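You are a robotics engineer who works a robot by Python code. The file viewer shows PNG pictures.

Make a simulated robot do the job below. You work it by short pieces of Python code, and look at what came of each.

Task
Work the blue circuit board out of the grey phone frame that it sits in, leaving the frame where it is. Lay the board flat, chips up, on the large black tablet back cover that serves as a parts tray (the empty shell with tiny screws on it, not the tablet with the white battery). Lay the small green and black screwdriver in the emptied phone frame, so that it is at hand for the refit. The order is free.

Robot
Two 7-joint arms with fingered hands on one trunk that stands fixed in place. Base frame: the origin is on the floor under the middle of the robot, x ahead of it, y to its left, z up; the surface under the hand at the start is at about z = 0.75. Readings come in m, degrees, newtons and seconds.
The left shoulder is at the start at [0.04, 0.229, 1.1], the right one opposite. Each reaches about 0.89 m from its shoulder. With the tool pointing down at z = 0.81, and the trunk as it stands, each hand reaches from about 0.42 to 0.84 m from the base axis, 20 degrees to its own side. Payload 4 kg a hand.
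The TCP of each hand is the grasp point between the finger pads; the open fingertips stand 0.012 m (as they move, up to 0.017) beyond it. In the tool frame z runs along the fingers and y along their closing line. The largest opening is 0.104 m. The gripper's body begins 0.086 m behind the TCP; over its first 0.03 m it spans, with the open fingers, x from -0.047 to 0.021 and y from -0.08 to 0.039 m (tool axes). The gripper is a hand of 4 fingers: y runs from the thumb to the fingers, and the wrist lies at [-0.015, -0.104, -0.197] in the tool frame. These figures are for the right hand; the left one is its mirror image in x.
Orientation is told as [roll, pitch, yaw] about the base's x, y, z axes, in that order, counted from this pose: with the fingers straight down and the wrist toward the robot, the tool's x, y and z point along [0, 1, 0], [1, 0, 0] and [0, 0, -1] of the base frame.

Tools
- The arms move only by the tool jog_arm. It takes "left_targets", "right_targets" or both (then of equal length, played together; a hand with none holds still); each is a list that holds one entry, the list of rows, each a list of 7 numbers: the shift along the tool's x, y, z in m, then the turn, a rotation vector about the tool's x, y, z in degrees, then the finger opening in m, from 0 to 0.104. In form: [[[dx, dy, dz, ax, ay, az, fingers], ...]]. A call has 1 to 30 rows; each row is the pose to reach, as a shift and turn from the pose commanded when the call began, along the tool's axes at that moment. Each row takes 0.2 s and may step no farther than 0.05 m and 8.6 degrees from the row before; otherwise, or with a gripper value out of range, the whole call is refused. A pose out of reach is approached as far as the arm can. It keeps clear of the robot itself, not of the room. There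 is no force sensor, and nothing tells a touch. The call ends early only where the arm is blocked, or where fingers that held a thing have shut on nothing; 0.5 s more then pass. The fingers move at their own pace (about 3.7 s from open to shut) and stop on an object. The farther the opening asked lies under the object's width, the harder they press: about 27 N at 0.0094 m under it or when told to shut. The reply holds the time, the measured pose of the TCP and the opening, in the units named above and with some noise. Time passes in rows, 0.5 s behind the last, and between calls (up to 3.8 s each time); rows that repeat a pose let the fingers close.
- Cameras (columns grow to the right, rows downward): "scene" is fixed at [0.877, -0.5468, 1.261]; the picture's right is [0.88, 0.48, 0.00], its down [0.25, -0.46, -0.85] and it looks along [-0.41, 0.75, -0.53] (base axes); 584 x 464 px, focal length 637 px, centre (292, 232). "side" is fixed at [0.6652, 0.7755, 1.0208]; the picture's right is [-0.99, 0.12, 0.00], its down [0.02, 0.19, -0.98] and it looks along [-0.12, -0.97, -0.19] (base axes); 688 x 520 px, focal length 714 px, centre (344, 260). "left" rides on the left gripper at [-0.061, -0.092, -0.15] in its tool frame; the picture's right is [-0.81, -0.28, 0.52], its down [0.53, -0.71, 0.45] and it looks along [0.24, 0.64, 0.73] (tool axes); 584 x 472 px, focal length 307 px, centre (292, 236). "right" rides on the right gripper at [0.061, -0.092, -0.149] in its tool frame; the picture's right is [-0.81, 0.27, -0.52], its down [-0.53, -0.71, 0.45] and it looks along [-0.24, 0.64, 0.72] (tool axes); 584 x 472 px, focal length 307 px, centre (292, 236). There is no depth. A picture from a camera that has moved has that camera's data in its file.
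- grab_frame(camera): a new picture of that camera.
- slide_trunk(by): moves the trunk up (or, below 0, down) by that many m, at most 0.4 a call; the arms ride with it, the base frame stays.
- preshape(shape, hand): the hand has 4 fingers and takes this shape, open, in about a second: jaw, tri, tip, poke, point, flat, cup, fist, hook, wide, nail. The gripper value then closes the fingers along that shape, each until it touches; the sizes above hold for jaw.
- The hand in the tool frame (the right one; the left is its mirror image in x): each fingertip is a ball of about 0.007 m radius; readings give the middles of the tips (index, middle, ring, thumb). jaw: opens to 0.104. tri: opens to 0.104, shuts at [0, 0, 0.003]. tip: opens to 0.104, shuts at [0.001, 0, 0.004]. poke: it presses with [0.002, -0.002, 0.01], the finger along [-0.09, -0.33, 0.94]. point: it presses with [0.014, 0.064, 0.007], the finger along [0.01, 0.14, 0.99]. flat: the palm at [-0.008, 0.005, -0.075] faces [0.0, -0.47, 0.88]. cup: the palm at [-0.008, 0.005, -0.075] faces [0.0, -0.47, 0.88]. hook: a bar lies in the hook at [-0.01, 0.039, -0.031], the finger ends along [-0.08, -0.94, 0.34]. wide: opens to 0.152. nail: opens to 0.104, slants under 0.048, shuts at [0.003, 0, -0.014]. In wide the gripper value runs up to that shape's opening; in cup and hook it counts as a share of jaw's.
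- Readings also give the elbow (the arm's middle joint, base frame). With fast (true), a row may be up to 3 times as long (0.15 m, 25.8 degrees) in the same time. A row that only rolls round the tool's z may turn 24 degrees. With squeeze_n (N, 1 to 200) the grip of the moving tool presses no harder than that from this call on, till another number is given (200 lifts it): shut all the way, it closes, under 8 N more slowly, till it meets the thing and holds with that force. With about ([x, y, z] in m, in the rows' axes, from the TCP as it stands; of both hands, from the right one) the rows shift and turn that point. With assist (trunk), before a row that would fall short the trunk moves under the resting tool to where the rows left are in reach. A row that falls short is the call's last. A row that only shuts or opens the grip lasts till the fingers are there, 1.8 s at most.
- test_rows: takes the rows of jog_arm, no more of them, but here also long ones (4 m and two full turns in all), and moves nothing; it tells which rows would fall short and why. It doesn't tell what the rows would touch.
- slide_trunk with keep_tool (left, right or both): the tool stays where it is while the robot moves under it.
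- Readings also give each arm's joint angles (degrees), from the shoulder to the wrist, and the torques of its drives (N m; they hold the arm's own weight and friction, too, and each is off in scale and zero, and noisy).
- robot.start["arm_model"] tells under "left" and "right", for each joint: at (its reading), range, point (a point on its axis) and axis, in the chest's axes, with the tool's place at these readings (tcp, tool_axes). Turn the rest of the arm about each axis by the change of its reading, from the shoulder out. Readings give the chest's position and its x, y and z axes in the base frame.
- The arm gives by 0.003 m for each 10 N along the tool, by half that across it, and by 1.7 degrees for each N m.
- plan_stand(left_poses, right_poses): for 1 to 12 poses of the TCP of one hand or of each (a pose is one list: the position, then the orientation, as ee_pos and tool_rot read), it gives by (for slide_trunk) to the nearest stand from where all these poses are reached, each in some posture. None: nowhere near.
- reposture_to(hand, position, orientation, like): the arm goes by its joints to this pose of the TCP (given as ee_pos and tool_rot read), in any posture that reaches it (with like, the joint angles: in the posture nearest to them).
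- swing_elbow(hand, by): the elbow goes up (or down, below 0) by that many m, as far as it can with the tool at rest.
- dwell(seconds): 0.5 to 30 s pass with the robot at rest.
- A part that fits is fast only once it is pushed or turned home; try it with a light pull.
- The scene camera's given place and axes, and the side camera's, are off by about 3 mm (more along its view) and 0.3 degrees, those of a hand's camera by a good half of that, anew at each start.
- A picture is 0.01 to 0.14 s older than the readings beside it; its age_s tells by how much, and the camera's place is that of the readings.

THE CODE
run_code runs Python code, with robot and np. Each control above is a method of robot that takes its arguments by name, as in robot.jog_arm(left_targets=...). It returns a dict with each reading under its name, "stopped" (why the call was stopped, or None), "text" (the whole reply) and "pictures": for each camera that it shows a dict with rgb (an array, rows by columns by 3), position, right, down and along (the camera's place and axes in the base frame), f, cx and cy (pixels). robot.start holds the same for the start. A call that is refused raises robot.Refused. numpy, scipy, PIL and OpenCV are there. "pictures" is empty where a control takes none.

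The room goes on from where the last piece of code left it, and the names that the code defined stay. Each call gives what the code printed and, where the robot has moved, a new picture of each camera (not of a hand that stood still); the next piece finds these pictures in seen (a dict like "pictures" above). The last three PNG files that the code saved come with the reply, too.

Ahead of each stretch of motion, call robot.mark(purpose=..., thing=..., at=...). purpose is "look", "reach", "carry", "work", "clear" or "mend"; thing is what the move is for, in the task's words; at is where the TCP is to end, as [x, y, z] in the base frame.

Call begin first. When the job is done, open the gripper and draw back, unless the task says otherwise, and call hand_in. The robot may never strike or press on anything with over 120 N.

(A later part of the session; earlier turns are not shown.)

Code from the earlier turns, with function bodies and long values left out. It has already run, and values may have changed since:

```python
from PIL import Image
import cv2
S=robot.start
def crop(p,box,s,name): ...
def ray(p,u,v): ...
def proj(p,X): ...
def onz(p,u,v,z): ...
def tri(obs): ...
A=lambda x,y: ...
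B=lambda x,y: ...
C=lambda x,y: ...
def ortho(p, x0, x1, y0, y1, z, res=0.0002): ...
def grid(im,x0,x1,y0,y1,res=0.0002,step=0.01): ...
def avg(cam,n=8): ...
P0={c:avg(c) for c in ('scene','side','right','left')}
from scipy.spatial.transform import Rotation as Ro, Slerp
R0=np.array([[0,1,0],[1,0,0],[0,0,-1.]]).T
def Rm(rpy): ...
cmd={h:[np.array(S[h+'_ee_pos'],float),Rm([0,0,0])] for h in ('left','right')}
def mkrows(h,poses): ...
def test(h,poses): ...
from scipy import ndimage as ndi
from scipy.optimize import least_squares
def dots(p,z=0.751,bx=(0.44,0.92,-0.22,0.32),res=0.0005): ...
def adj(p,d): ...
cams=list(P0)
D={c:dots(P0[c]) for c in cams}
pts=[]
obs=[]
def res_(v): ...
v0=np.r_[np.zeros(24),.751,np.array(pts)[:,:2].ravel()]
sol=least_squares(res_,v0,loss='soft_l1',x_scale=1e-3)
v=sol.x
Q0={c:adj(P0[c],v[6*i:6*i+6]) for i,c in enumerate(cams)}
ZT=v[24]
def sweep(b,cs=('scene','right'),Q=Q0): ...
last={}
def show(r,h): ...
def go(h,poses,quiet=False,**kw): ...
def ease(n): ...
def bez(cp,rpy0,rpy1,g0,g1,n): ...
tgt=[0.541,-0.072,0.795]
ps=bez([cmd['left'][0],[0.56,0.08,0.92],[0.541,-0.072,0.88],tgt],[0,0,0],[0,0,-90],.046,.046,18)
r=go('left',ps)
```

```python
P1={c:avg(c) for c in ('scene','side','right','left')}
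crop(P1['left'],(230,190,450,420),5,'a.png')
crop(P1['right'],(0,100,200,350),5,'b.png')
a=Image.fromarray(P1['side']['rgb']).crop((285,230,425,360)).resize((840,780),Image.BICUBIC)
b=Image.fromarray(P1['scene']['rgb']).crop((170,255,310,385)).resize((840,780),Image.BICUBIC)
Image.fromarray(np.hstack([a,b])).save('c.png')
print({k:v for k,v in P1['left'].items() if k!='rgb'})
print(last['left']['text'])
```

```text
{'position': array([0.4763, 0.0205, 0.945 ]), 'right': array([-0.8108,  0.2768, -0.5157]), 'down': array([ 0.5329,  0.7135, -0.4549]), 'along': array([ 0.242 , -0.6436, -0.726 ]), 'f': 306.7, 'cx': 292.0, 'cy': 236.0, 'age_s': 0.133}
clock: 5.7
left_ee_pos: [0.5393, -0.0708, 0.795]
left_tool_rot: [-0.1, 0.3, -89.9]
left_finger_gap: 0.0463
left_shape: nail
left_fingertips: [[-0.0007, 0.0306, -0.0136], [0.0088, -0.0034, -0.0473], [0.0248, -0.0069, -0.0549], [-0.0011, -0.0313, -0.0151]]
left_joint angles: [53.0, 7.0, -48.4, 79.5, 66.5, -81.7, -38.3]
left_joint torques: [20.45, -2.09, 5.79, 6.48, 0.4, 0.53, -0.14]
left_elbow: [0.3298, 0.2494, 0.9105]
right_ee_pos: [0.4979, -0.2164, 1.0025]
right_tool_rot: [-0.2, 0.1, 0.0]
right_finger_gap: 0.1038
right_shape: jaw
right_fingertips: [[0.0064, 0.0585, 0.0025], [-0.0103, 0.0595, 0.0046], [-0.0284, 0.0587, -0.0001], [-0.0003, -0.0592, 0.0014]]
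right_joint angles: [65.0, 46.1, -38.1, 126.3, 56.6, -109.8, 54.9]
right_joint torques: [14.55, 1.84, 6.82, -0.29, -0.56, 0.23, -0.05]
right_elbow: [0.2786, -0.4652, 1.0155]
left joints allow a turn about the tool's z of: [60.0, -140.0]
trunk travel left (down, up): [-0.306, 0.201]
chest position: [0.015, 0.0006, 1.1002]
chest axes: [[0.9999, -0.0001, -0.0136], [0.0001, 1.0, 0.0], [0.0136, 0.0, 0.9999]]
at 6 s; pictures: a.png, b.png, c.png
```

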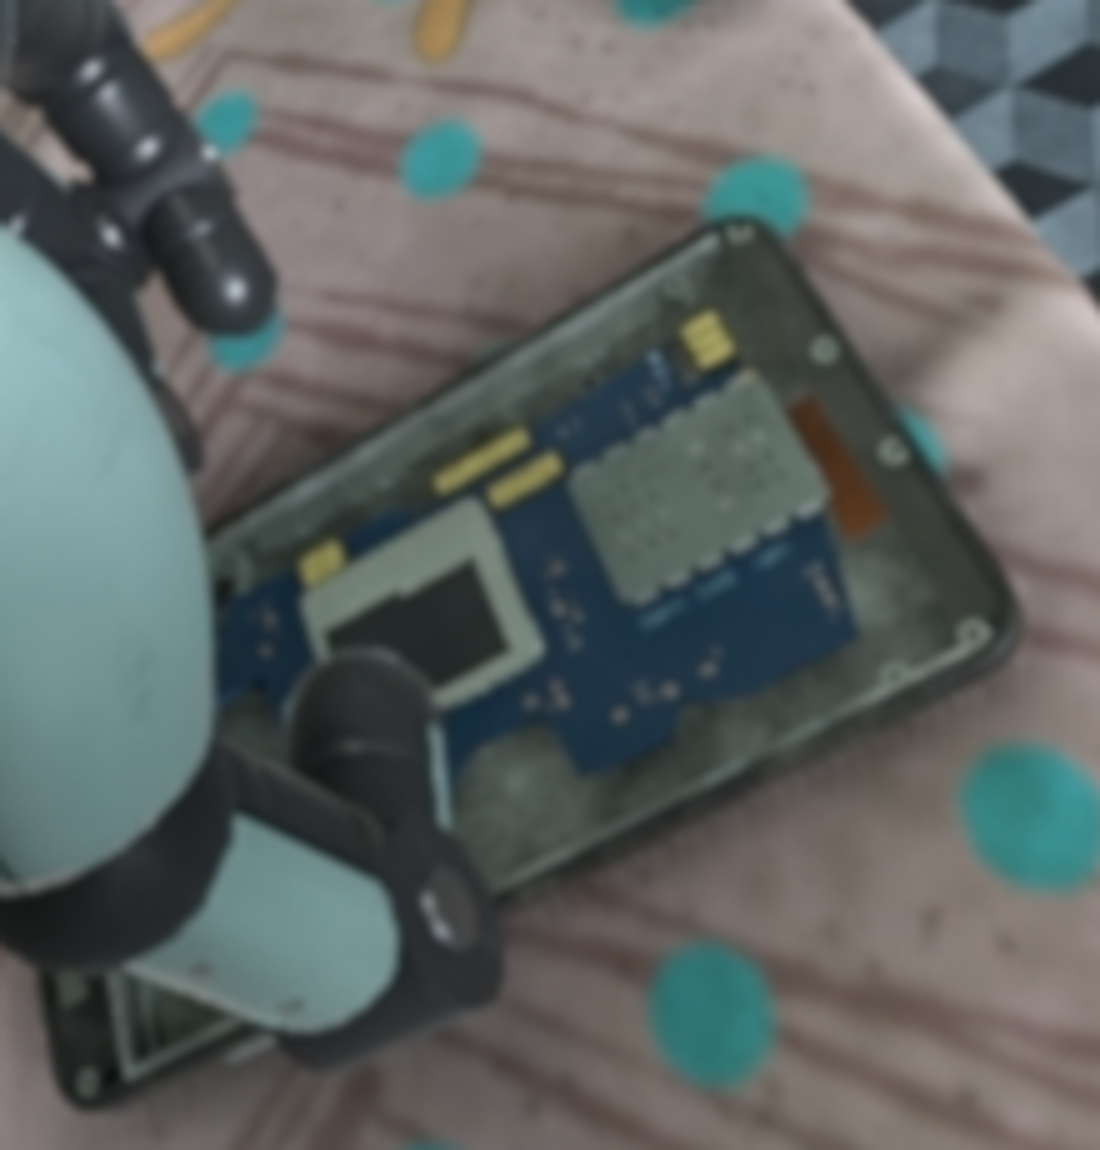

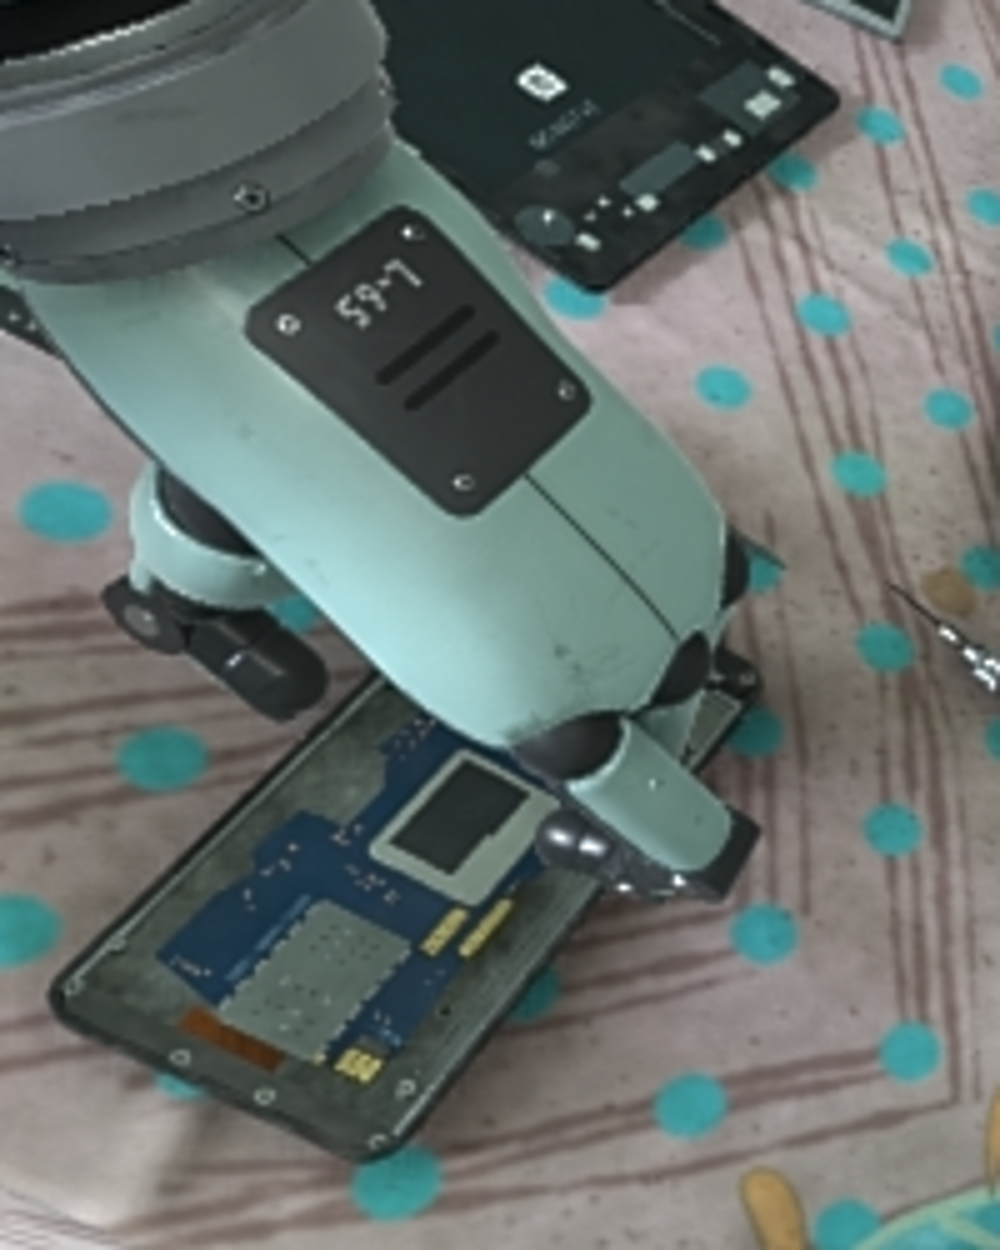

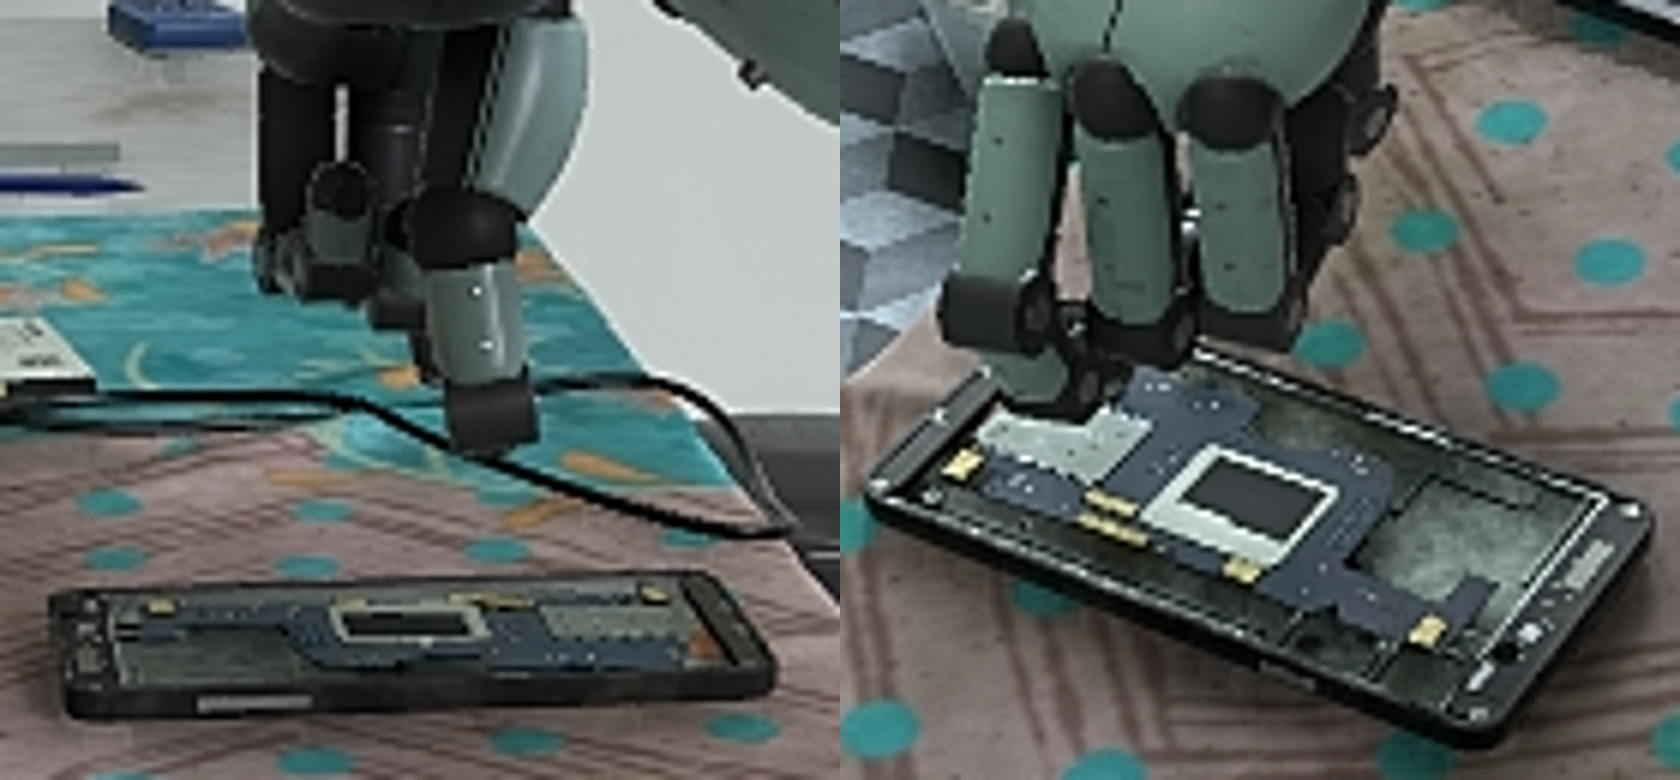

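```python
def adjc(p,d):
    M=np.c_[p['right'],p['down'],p['along']]; U,_,Vt=np.linalg.svd(M); M=U@Vt
    q=dict(p); q['position']=p['position']+M@d[:3]; M2=M@Ro.from_rotvec(d[3:]).as_matrix()
    q['right'],q['down'],q['along']=M2.T
    return q
def BA(views,extra=[]):
    D=[dots(p,z=.75) for c,p in views]; print([len(d) for d in D])
    pts=[];obs=[]
    for vi,d in enumerate(D):
        for X,uv in d:
            j=[k for k,q in enumerate(pts) if np.linalg.norm(q-X)<0.016]
            if not j: pts.append(X); j=[len(pts)-1]
            obs.append((vi,j[0],uv))
    nv=len(views); o=25+6*nv
    def camsof(v): return [adjc(p,v[6*cams.index(c):6*cams.index(c)+6]+v[25+6*i:31+6*i]) for i,(c,p) in enumerate(views)]
    def f(v):
        Q=camsof(v); r=[]
        for vi,j,uv in obs: r+=list((proj(Q[vi],[v[o+2*j],v[o+1+2*j],v[24]])-uv)/0.2)
        for vi,X,uv,s in extra: r+=list((proj(Q[vi],X)-uv)/s)
        for i,c in enumerate(cams):
            k=1 if c in('scene','side') else .6
            r+=list(v[6*i:6*i+3]/(np.array([.002,.002,.004])*k))+list(v[6*i+3:6*i+6]/(np.radians(.25)*k))
        for i in range(nv): r+=list(v[25+6*i:28+6*i]/.0002)+list(v[28+6*i:31+6*i]/np.radians(.04))
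        return np.array(r)
    sol=least_squares(f,np.r_[np.zeros(24),.75,np.zeros(6*nv),np.array(pts)[:,:2].ravel()],loss='soft_l1',x_scale=1e-3); v=sol.x
    print(v[:24].reshape(4,6),v[24],np.sqrt(np.mean(sol.fun**2)))
    return camsof(v),{c:v[6*i:6*i+6] for i,c in enumerate(cams)},v[24],np.c_[v[o:].reshape(-1,2),np.full(len(pts),v[24])]
def tips(r,h): return np.array(r[h+'_ee_pos'])+np.array(r[h+'_fingertips'])@Rm(r[h+'_tool_rot']).T
views=[(c,P0[c]) for c in cams]+[('left',P1['left'])]
Qs,CAL,ZT,DOT=BA(views)
Q0=dict(zip(cams+['l1'],Qs))
T=tips(last['left'],'left'); print(T)
def over(p,box,s,balls=[],pts=[]):
    im=np.array(Image.fromarray(p['rgb']).crop(box).resize(((box[2]-box[0])*s,(box[3]-box[1])*s),Image.BICUBIC))
    for X in balls:
        uv=(proj(p,X)+.5-box[:2])*s; rr=.0073*p['f']/((X-p['position'])@p['along'])*s
        cv2.circle(im,tuple(int(a) for a in uv),int(rr),(255,0,0),1); cv2.circle(im,tuple(int(a) for a in uv),2,(255,0,0),-1)
    for X in pts:
        uv=(proj(p,X)+.5-box[:2])*s; cv2.circle(im,tuple(int(a) for a in uv),3,(255,255,0),-1)
    return im
Q1={c:adjc(P1[c],CAL[c]) for c in cams}
Image.fromarray(over(Q1['left'],(230,190,350,410),6,T[[0,3]])).save('a.png')
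Image.fromarray(over(Q1['right'],(10,190,160,290),8,T[[0,3]])).save('b.png')
bx=(0.47,0.625,-0.112,-0.028)
Image.fromarray(np.hstack([grid(ortho(Q0[c],*bx,0.756,res=.00015),*bx,res=.00015) for c in ('l1','right','scene')])).save('c.png')
```

```text
[44, 26, 35, 26, 10]
[[-0.0003 -0.0003  0.0029 -0.0014  0.0036  0.0047]
 [ 0.      0.0015 -0.0039 -0.0004  0.0008 -0.004 ]
 [ 0.0004  0.      0.0001  0.0004 -0.0014 -0.0004]
 [-0.0007  0.0017 -0.0031  0.0005  0.0015 -0.0004]] 0.7491147665912695 0.5027818027909173
[[ 0.5387 -0.1015  0.8084]
 [ 0.5482 -0.0676  0.8423]
 [ 0.5642 -0.0641  0.8499]
 [ 0.5382 -0.0396  0.8103]]
at 6 s; pictures: a.png, b.png, c.png
```

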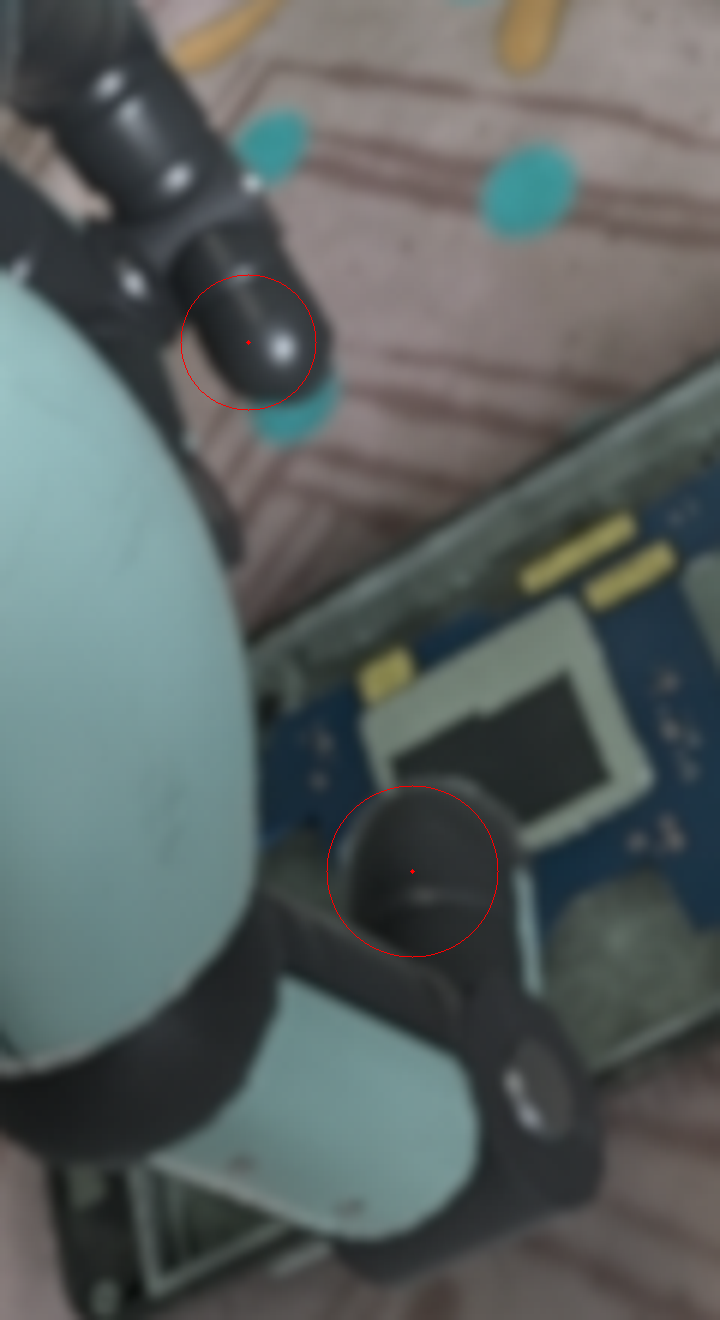

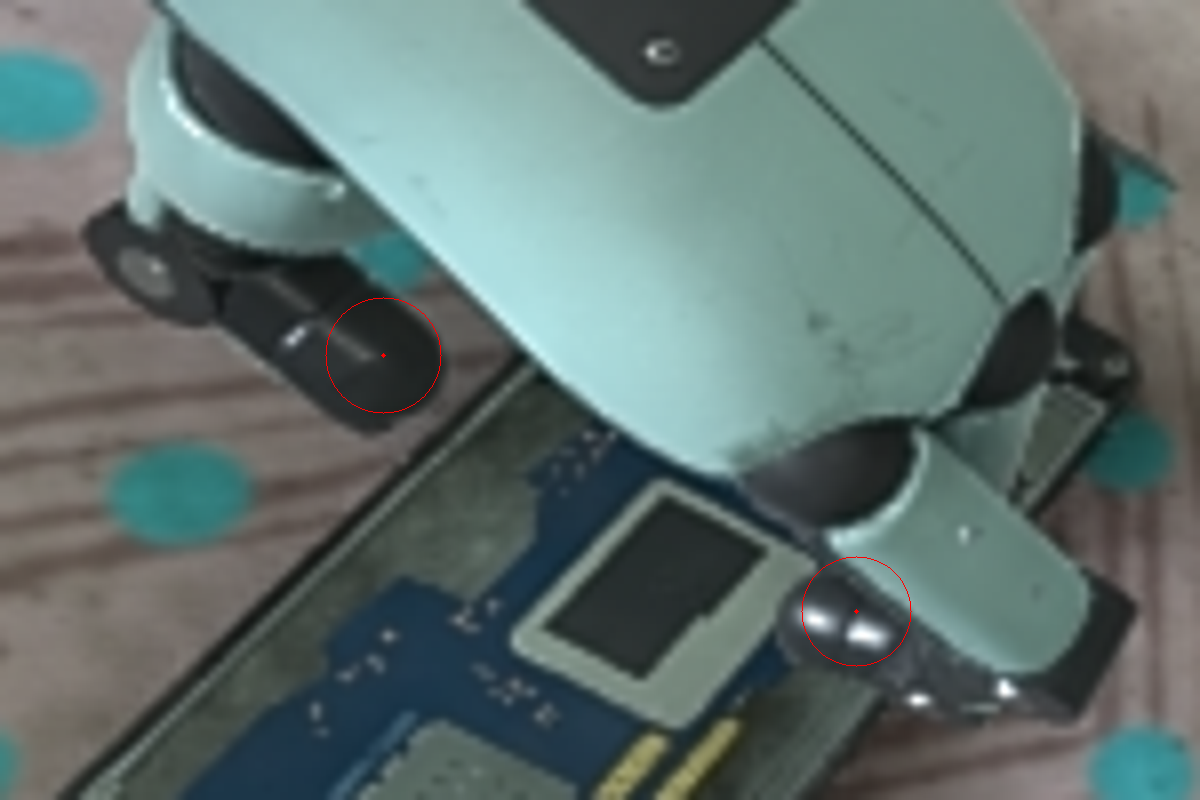

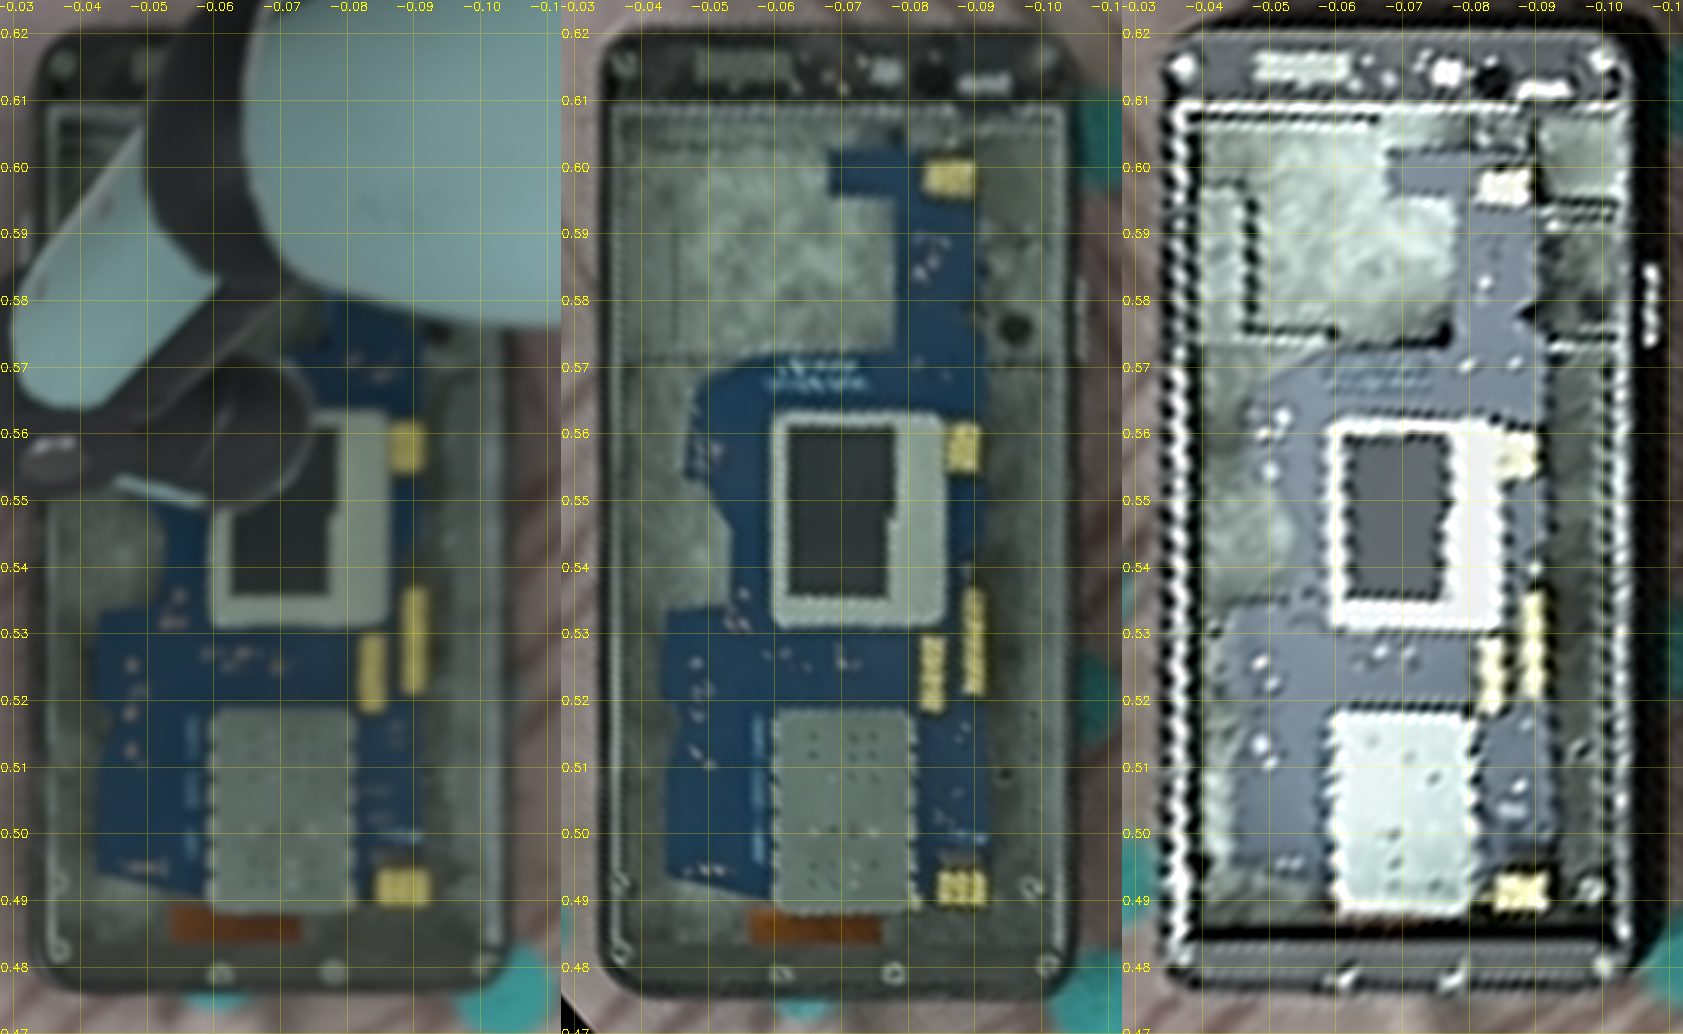

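```python
extra=[(4,T[0],np.array([230+268/6-.5,190+342/6-.5]),.4),(4,T[3],np.array([230+432/6-.5,190+862/6-.5]),.5),
       (2,T[3],np.array([10+390/8-.5,190+368/8-.5]),.4),(2,T[0],np.array([10+832/8-.5,190+625/8-.5]),.4)]
Qs,CAL,ZT,DOT=BA(views,extra)
Q0=dict(zip(cams+['l1'],Qs))
for vi,X,uv,s in extra: print(proj(Qs[vi],X)-uv)
print(tri([(Qs[4],*extra[0][2]),(Qs[2],*extra[3][2])]),T[0]);print(tri([(Qs[4],*extra[1][2]),(Qs[2],*extra[2][2])]),T[3])
for n,b in dict(chip=(.528,.548,-.088,-.058),shield=(.492,.517,-.079,-.061),pcb=(.495,.53,-.058,-.046),pcb2=(.521,.529,-.078,-.056),flex=(.483,.487,-.08,-.05),ring=(.487,.497,-.1,-.094),floor=(.536,.547,-.05,-.04),bot=(.476,.482,-.09,-.05),rimR=(.5,.56,-.108,-.1),rimL=(.5,.545,-.039,-.031),cloth=(.52,.545,-.026,0)).items(): print(n,sweep(b,('l1','right'),Q0),sweep(b,('l1','scene'),Q0))
bx=(0.48,0.58,-0.112,-0.028)
Image.fromarray(np.hstack([grid(np.clip(ortho(Q0[c],*bx,0.7565,res=.00015)*g,0,255).astype(np.uint8),*bx,res=.00015) for c,g in (('l1',1.7),('right',1.5),('scene',1.))])).save('c.png')
Q1={c:adjc(P1[c],CAL[c]) for c in cams}
# thumb last joint centre (outer face) and nail
print('dip',tri([(Qs[4],230+545/6-.5,190+1085/6-.5),(Qs[2],10+148/8-.5,190+272/8-.5)]))
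Image.fromarray(np.clip(over(Q1['right'],(15,205,85,255),14,T[[0,3]])*1.8,0,255).astype(np.uint8)).save('b.png')
Image.fromarray(np.clip(np.hstack([over(Q1['side'],(335,265,395,320),12,T[[0,3]]),over(Q1['scene'],(175,285,235,340),12,T[[0,3]])])*1.5,0,255).astype(np.uint8)).save('a.png')
```

```text
[44, 26, 35, 26, 10]
[[ 0.0018 -0.0016  0.0006 -0.0013  0.0021  0.0035]
 [ 0.0008  0.0001 -0.0062 -0.0002 -0.0011 -0.0044]
 [ 0.0019 -0.0012 -0.0007  0.0017 -0.0023 -0.0017]
 [-0.0022  0.0013 -0.0043 -0.0002  0.0006 -0.002 ]] 0.7505461083803602 0.6576539287396748
[-0.3993 -0.0243]
[-0.1256  0.9696]
[-0.8998  0.2116]
[ 2.6041 -0.1081]
(array([ 0.5372, -0.0997,  0.81  ]), [array([ 0.7, -0.3]), array([ 0.3, -0.4])]) [ 0.5387 -0.1015  0.8084]
(array([ 0.5384, -0.0401,  0.8102]), [array([-0.7,  0.3]), array([-0.3,  0.3])]) [ 0.5382 -0.0396  0.8103]
chip (np.float64(0.7577), np.float64(0.96)) (np.float64(0.758), np.float64(0.85))
shield (np.float64(0.7575), np.float64(0.86)) (np.float64(0.7575), np.float64(0.42))
pcb (np.float64(0.7562), np.float64(0.88)) (np.float64(0.755), np.float64(0.28))
pcb2 (np.float64(0.748), np.float64(0.64)) (np.float64(0.7502), np.float64(0.29))
flex (np.float64(0.7535), np.float64(0.91)) (np.float64(0.7577), np.float64(0.35))
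ring (np.float64(0.7565), np.float64(0.65)) (np.float64(0.7492), np.float64(0.62))
floor (np.float64(0.7527), np.float64(0.77)) (np.float64(0.7535), np.float64(0.78))
bot (np.float64(0.7562), np.float64(0.68)) (np.float64(0.758), np.float64(0.68))
rimR (np.float64(0.7565), np.float64(0.87)) (np.float64(0.7565), np.float64(0.87))
rimL (np.float64(0.7565), np.float64(0.78)) (np.float64(0.7532), np.float64(0.79))
cloth (np.float64(0.7502), np.float64(0.99)) (np.float64(0.7505), np.float64(0.93))
dip (array([ 0.5314, -0.0169,  0.819 ]), [array([-0.7,  0.3]), array([-0.3,  0.3])])
at 6 s; pictures: c.png, b.png, a.png
```

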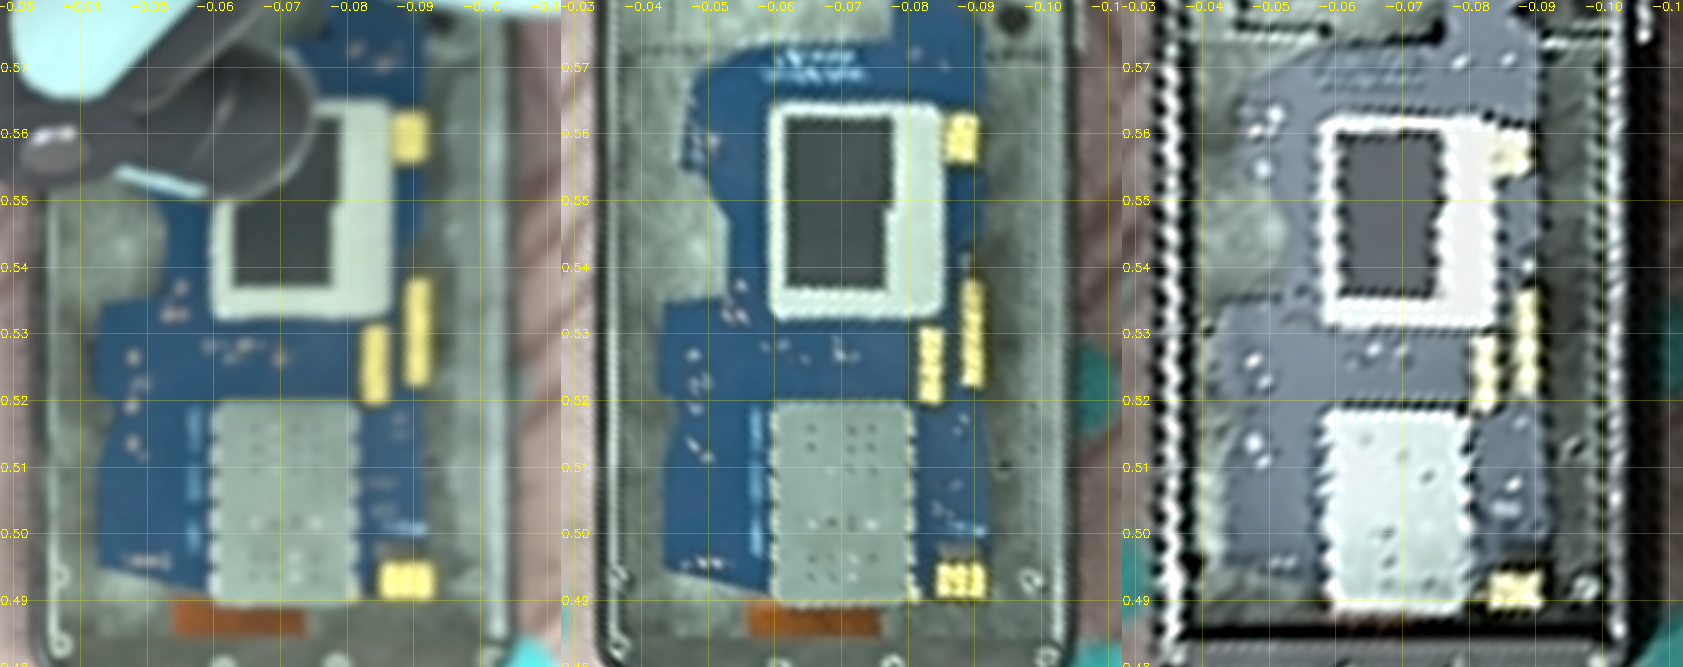

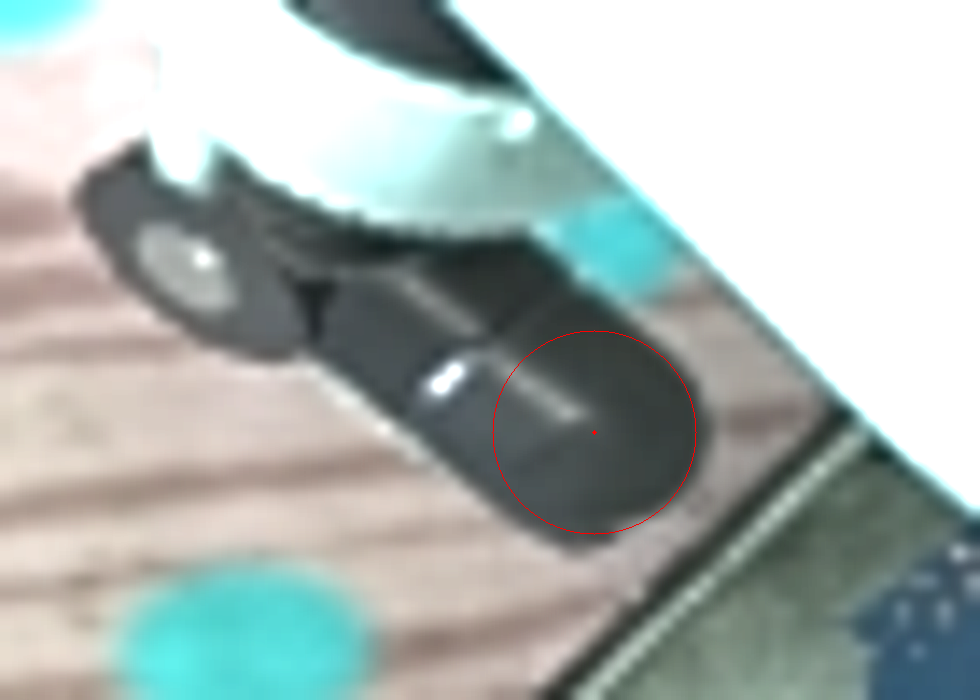

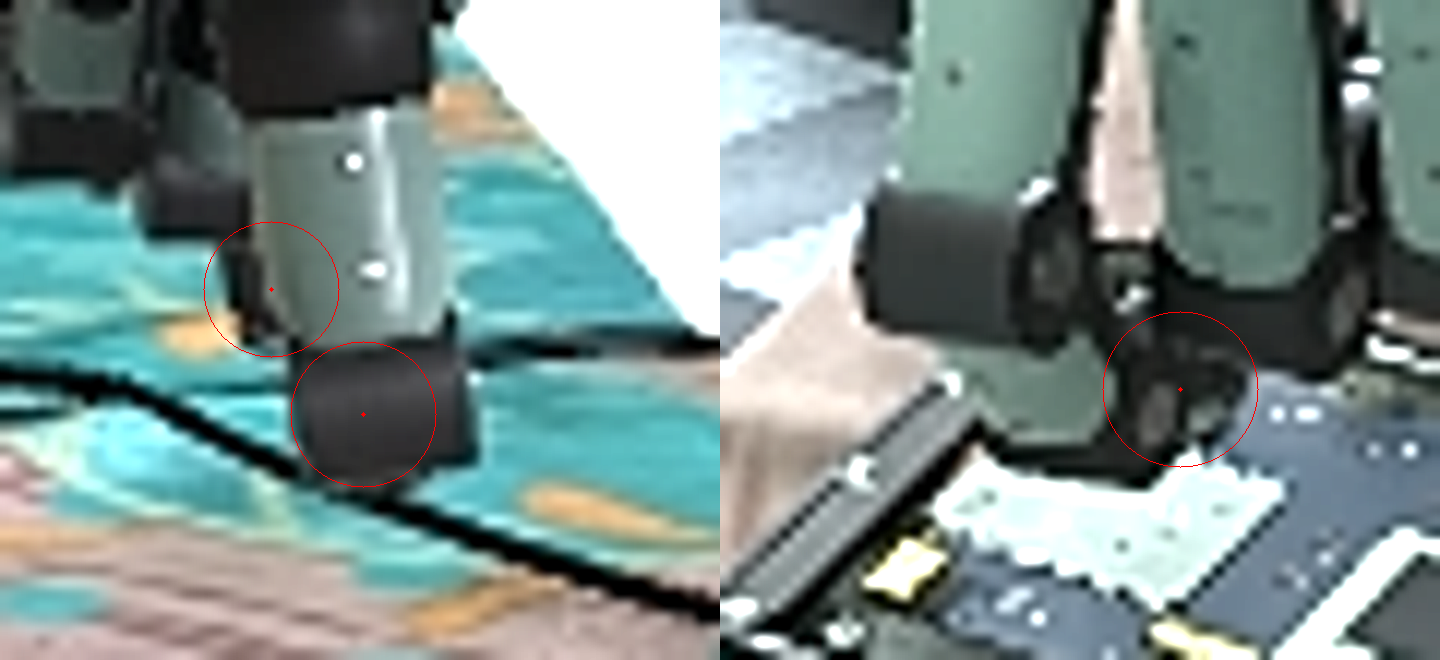

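```python
def line(h,p1,rpy0,rpy1,g0,g1,n): return bez([cmd[h][0],p1],rpy0,rpy1,g0,g1,n)
Y=[0,0,-90]
robot.mark(purpose='reach',thing='blue circuit board',at=[0.545,-0.0712,0.749])
r=go('left',line('left',[0.5465,-0.0724,0.757],Y,Y,.046,.036,7))
def snap(cs=cams,n=6): return {c:adjc(avg(c,n),CAL[c]) for c in cs}
def gain(im,g): return np.clip(im*float(g),0,255).astype(np.uint8)
def look(r,pts=[]):
    Q=snap(); T=tips(r,'left')[[0,3]]; print(T)
    Image.fromarray(gain(over(Q['left'],(240,190,440,400),5,T,pts),1.5)).save('a.png')
    Image.fromarray(gain(over(Q['right'],(0,200,160,340),7,T,pts),1.5)).save('b.png')
    Image.fromarray(gain(np.hstack([over(Q['side'],(285,270,425,380),6,T,pts),over(Q['scene'],(170,280,310,390),6,T,pts)]),1.3)).save('c.png')
    return Q
Q2=look(r)
```

```text
t 7.5 stopped None
  ee_pos [0.5448, -0.0711, 0.7568]
  tool_rot [-0.1, 0.3, -90.0]
  finger_gap 0.0361
  fingertips [[-0.0027, 0.0249, -0.0133], [0.0087, -0.0042, -0.0471], [0.0248, -0.0069, -0.0549], [-0.0008, -0.026, -0.0148]]
  joint angles [50.8, 6.4, -49.3, 74.9, 65.6, -78.1, -42.7]
  joint torques [20.06, -3.89, 5.76, 5.73, 0.41, 0.67, -0.2]
[[ 0.5421 -0.0961  0.77  ]
 [ 0.544  -0.0452  0.7717]]
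at 8 s; pictures: scene, left, side, a.png, b.png, c.png
```

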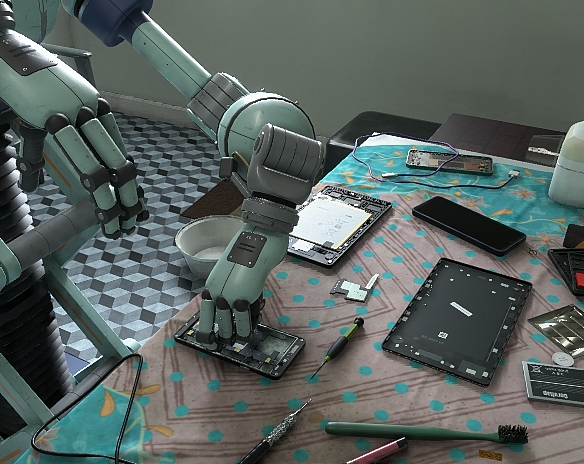

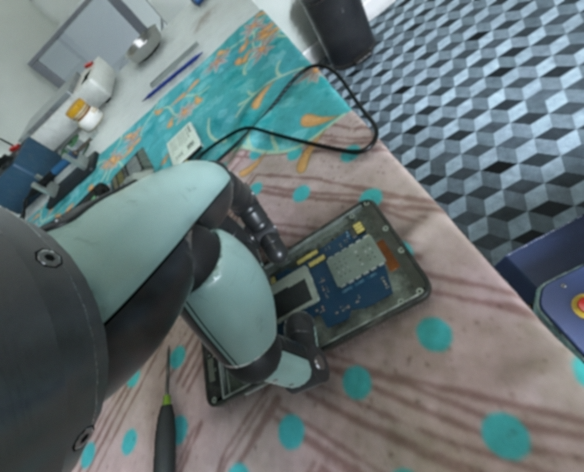

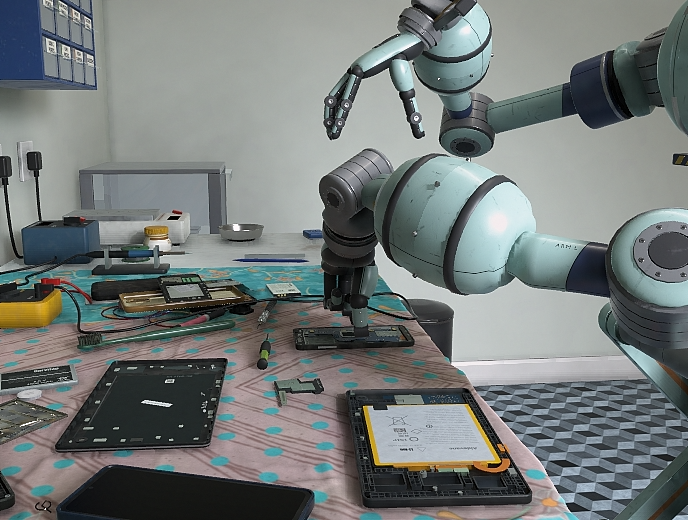

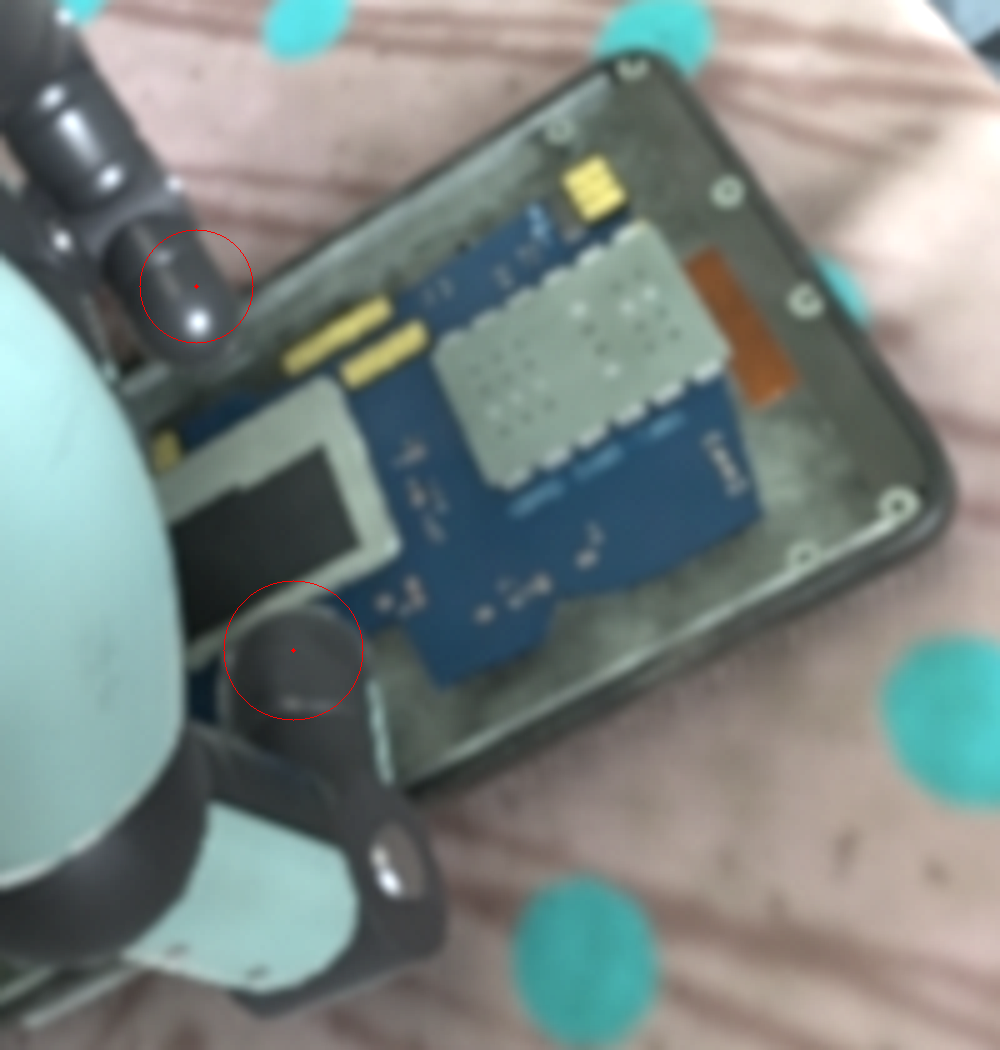

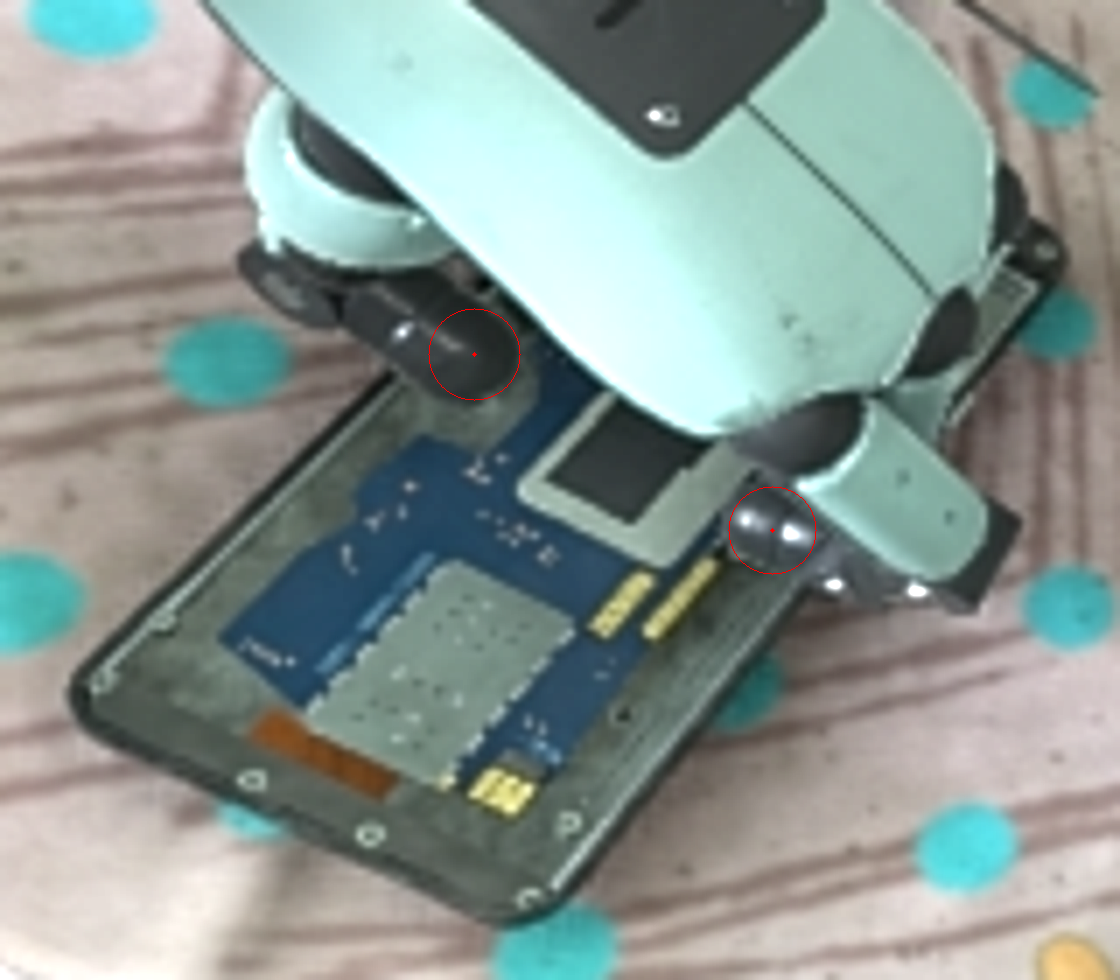

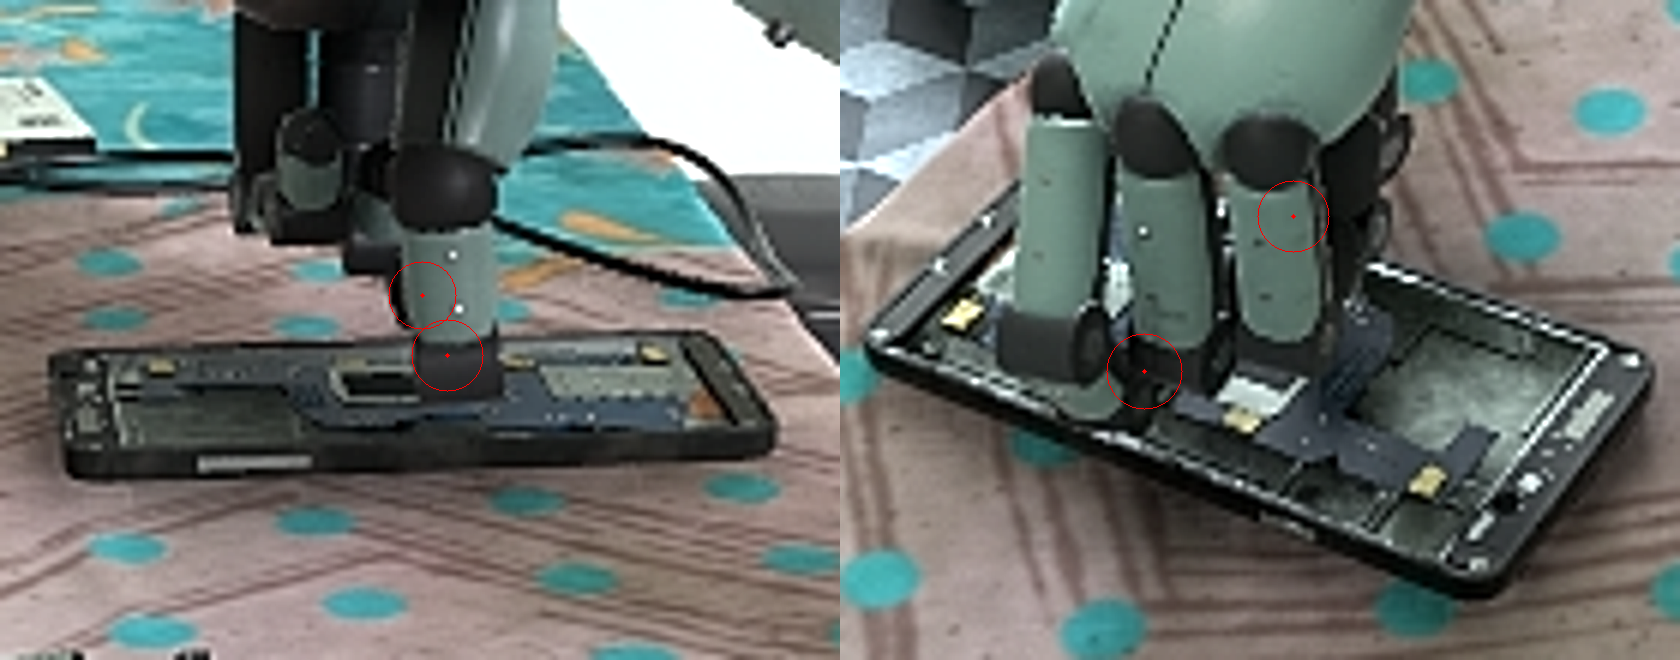

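```python
print({k:v for k,v in Q2['left'].items() if k!='rgb'})
for i in range(3):
    g=robot.grab_frame(camera='left'); print(g.keys(), g['pictures']['left']['position'],g['pictures']['left']['along'])
def reloc(p,extra=[]):
    ob=[]
    for X,uv in dots(p,z=ZT):
        d=np.linalg.norm(DOT-X,axis=1)
        if d.min()<.01: ob.append((DOT[d.argmin()],uv))
    ob+=extra
    f=lambda v: np.r_[np.concatenate([(proj(adjc(p,v),X)-uv)/.25 for X,uv in ob]),v[:3]/.001,v[3:]/np.radians(.2)]
    s=least_squares(f,np.zeros(6),loss='soft_l1',x_scale=1e-3); print('reloc',len(ob),s.x,np.sqrt(np.mean(s.fun**2)))
    return adjc(p,s.x)
L=reloc(Q2['left']); Rr=reloc(Q2['right'])
a=lambda x,y:(L,240+x/5-.5,190+y/5-.5); b=lambda x,y:(Rr,x/7-.5,200+y/7-.5)
print('thumb',tri([a(298,678),b(474,354)])); print('index',tri([a(190,310),b(765,533)]))
print('chip corner',tri([a(360,543),b(550,480)]),tri([a(322,443),b(630,523)]))
bx=(0.48,0.58,-0.112,-0.028)
Image.fromarray(np.hstack([grid(gain(ortho(c,*bx,0.7563,res=.00015),1.6),*bx,res=.00015) for c in (L,Rr)])).save('c.png')
```

```text
{'position': array([0.4847, 0.0251, 0.9094]), 'right': array([-0.8126,  0.2753, -0.5137]), 'down': array([ 0.5295,  0.7169, -0.4535]), 'along': array([ 0.2434, -0.6406, -0.7283]), 'f': 306.7, 'cx': 292.0, 'cy': 236.0, 'age_s': 0.117}
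dict_keys(['stopped', 'text', 'taken', 'pictures']) [0.4833 0.022  0.9057] [ 0.2438 -0.6409 -0.7279]
dict_keys(['stopped', 'text', 'taken', 'pictures']) [0.4833 0.022  0.9057] [ 0.2438 -0.6409 -0.7279]
dict_keys(['stopped', 'text', 'taken', 'pictures']) [0.4833 0.022  0.9057] [ 0.2438 -0.6409 -0.7279]
reloc 7 [ 0.0003 -0.0023  0.0005  0.0029 -0.0004 -0.    ] 0.5880556885181593
reloc 28 [ 0.      0.      0.0001  0.0001 -0.0003 -0.0001] 0.23214758989636652
thumb (array([ 0.5438, -0.045 ,  0.7714]), [array([-0.6,  0.3]), array([-0.2,  0.3])])
index (array([ 0.5416, -0.0955,  0.7707]), [array([ 1. , -0.4]), array([ 0.4, -0.5])])
chip corner (array([ 0.5368, -0.0628,  0.7575]), [array([-0.2,  0.1]), array([-0.1,  0.1])]) (array([ 0.5364, -0.0766,  0.7587]), [array([-0.,  0.]), array([-0.,  0.])])
at 8 s; pictures: c.png
```

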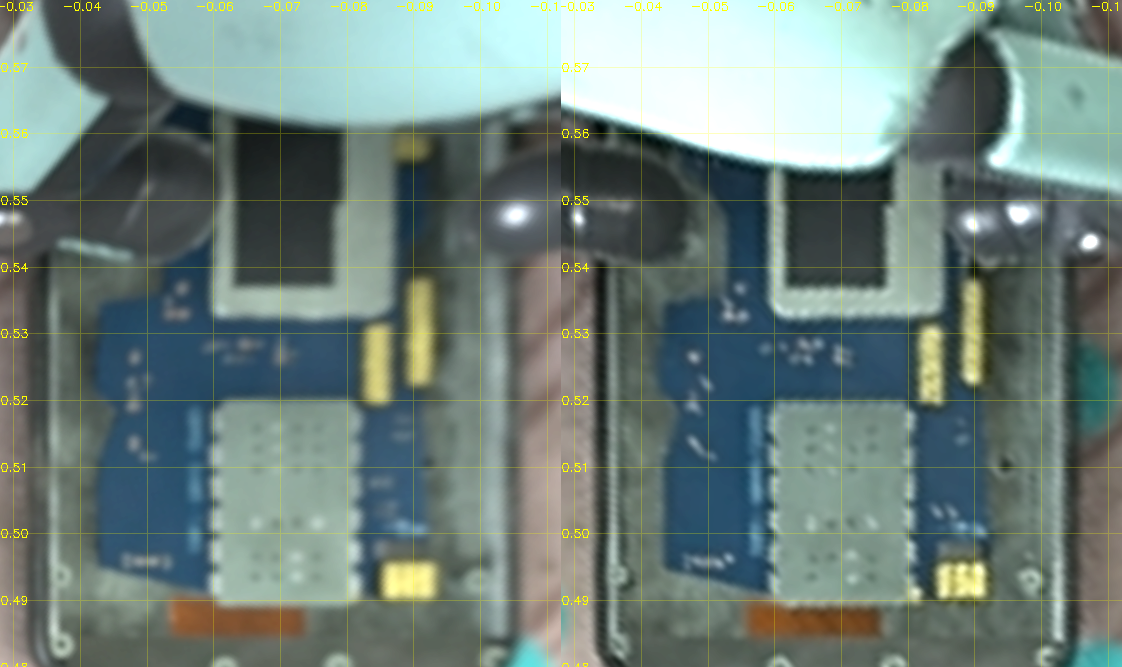

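```python
r=go('left',bez([cmd['left'][0],[0.5478,-0.0738,0.754],[0.5478,-0.0738,0.7485]],Y,Y,.036,.036,4))
Q3=look(r)
```

```text
t 8.7 stopped None
  ee_pos [0.5458, -0.0722, 0.7481]
  tool_rot [0.0, 0.2, -90.0]
  finger_gap 0.0367
  fingertips [[-0.0027, 0.0249, -0.0133], [0.0087, -0.0042, -0.0471], [0.0248, -0.0069, -0.0549], [-0.0008, -0.026, -0.0148]]
  joint angles [50.4, 6.1, -49.5, 73.9, 65.4, -77.3, -43.6]
  joint torques [18.82, -2.53, 4.74, 5.1, 0.19, 0.45, -0.23]
[[ 0.5431 -0.0971  0.7613]
 [ 0.545  -0.0463  0.763 ]]
at 9 s; pictures: scene, left, side, a.png, b.png, c.png
```

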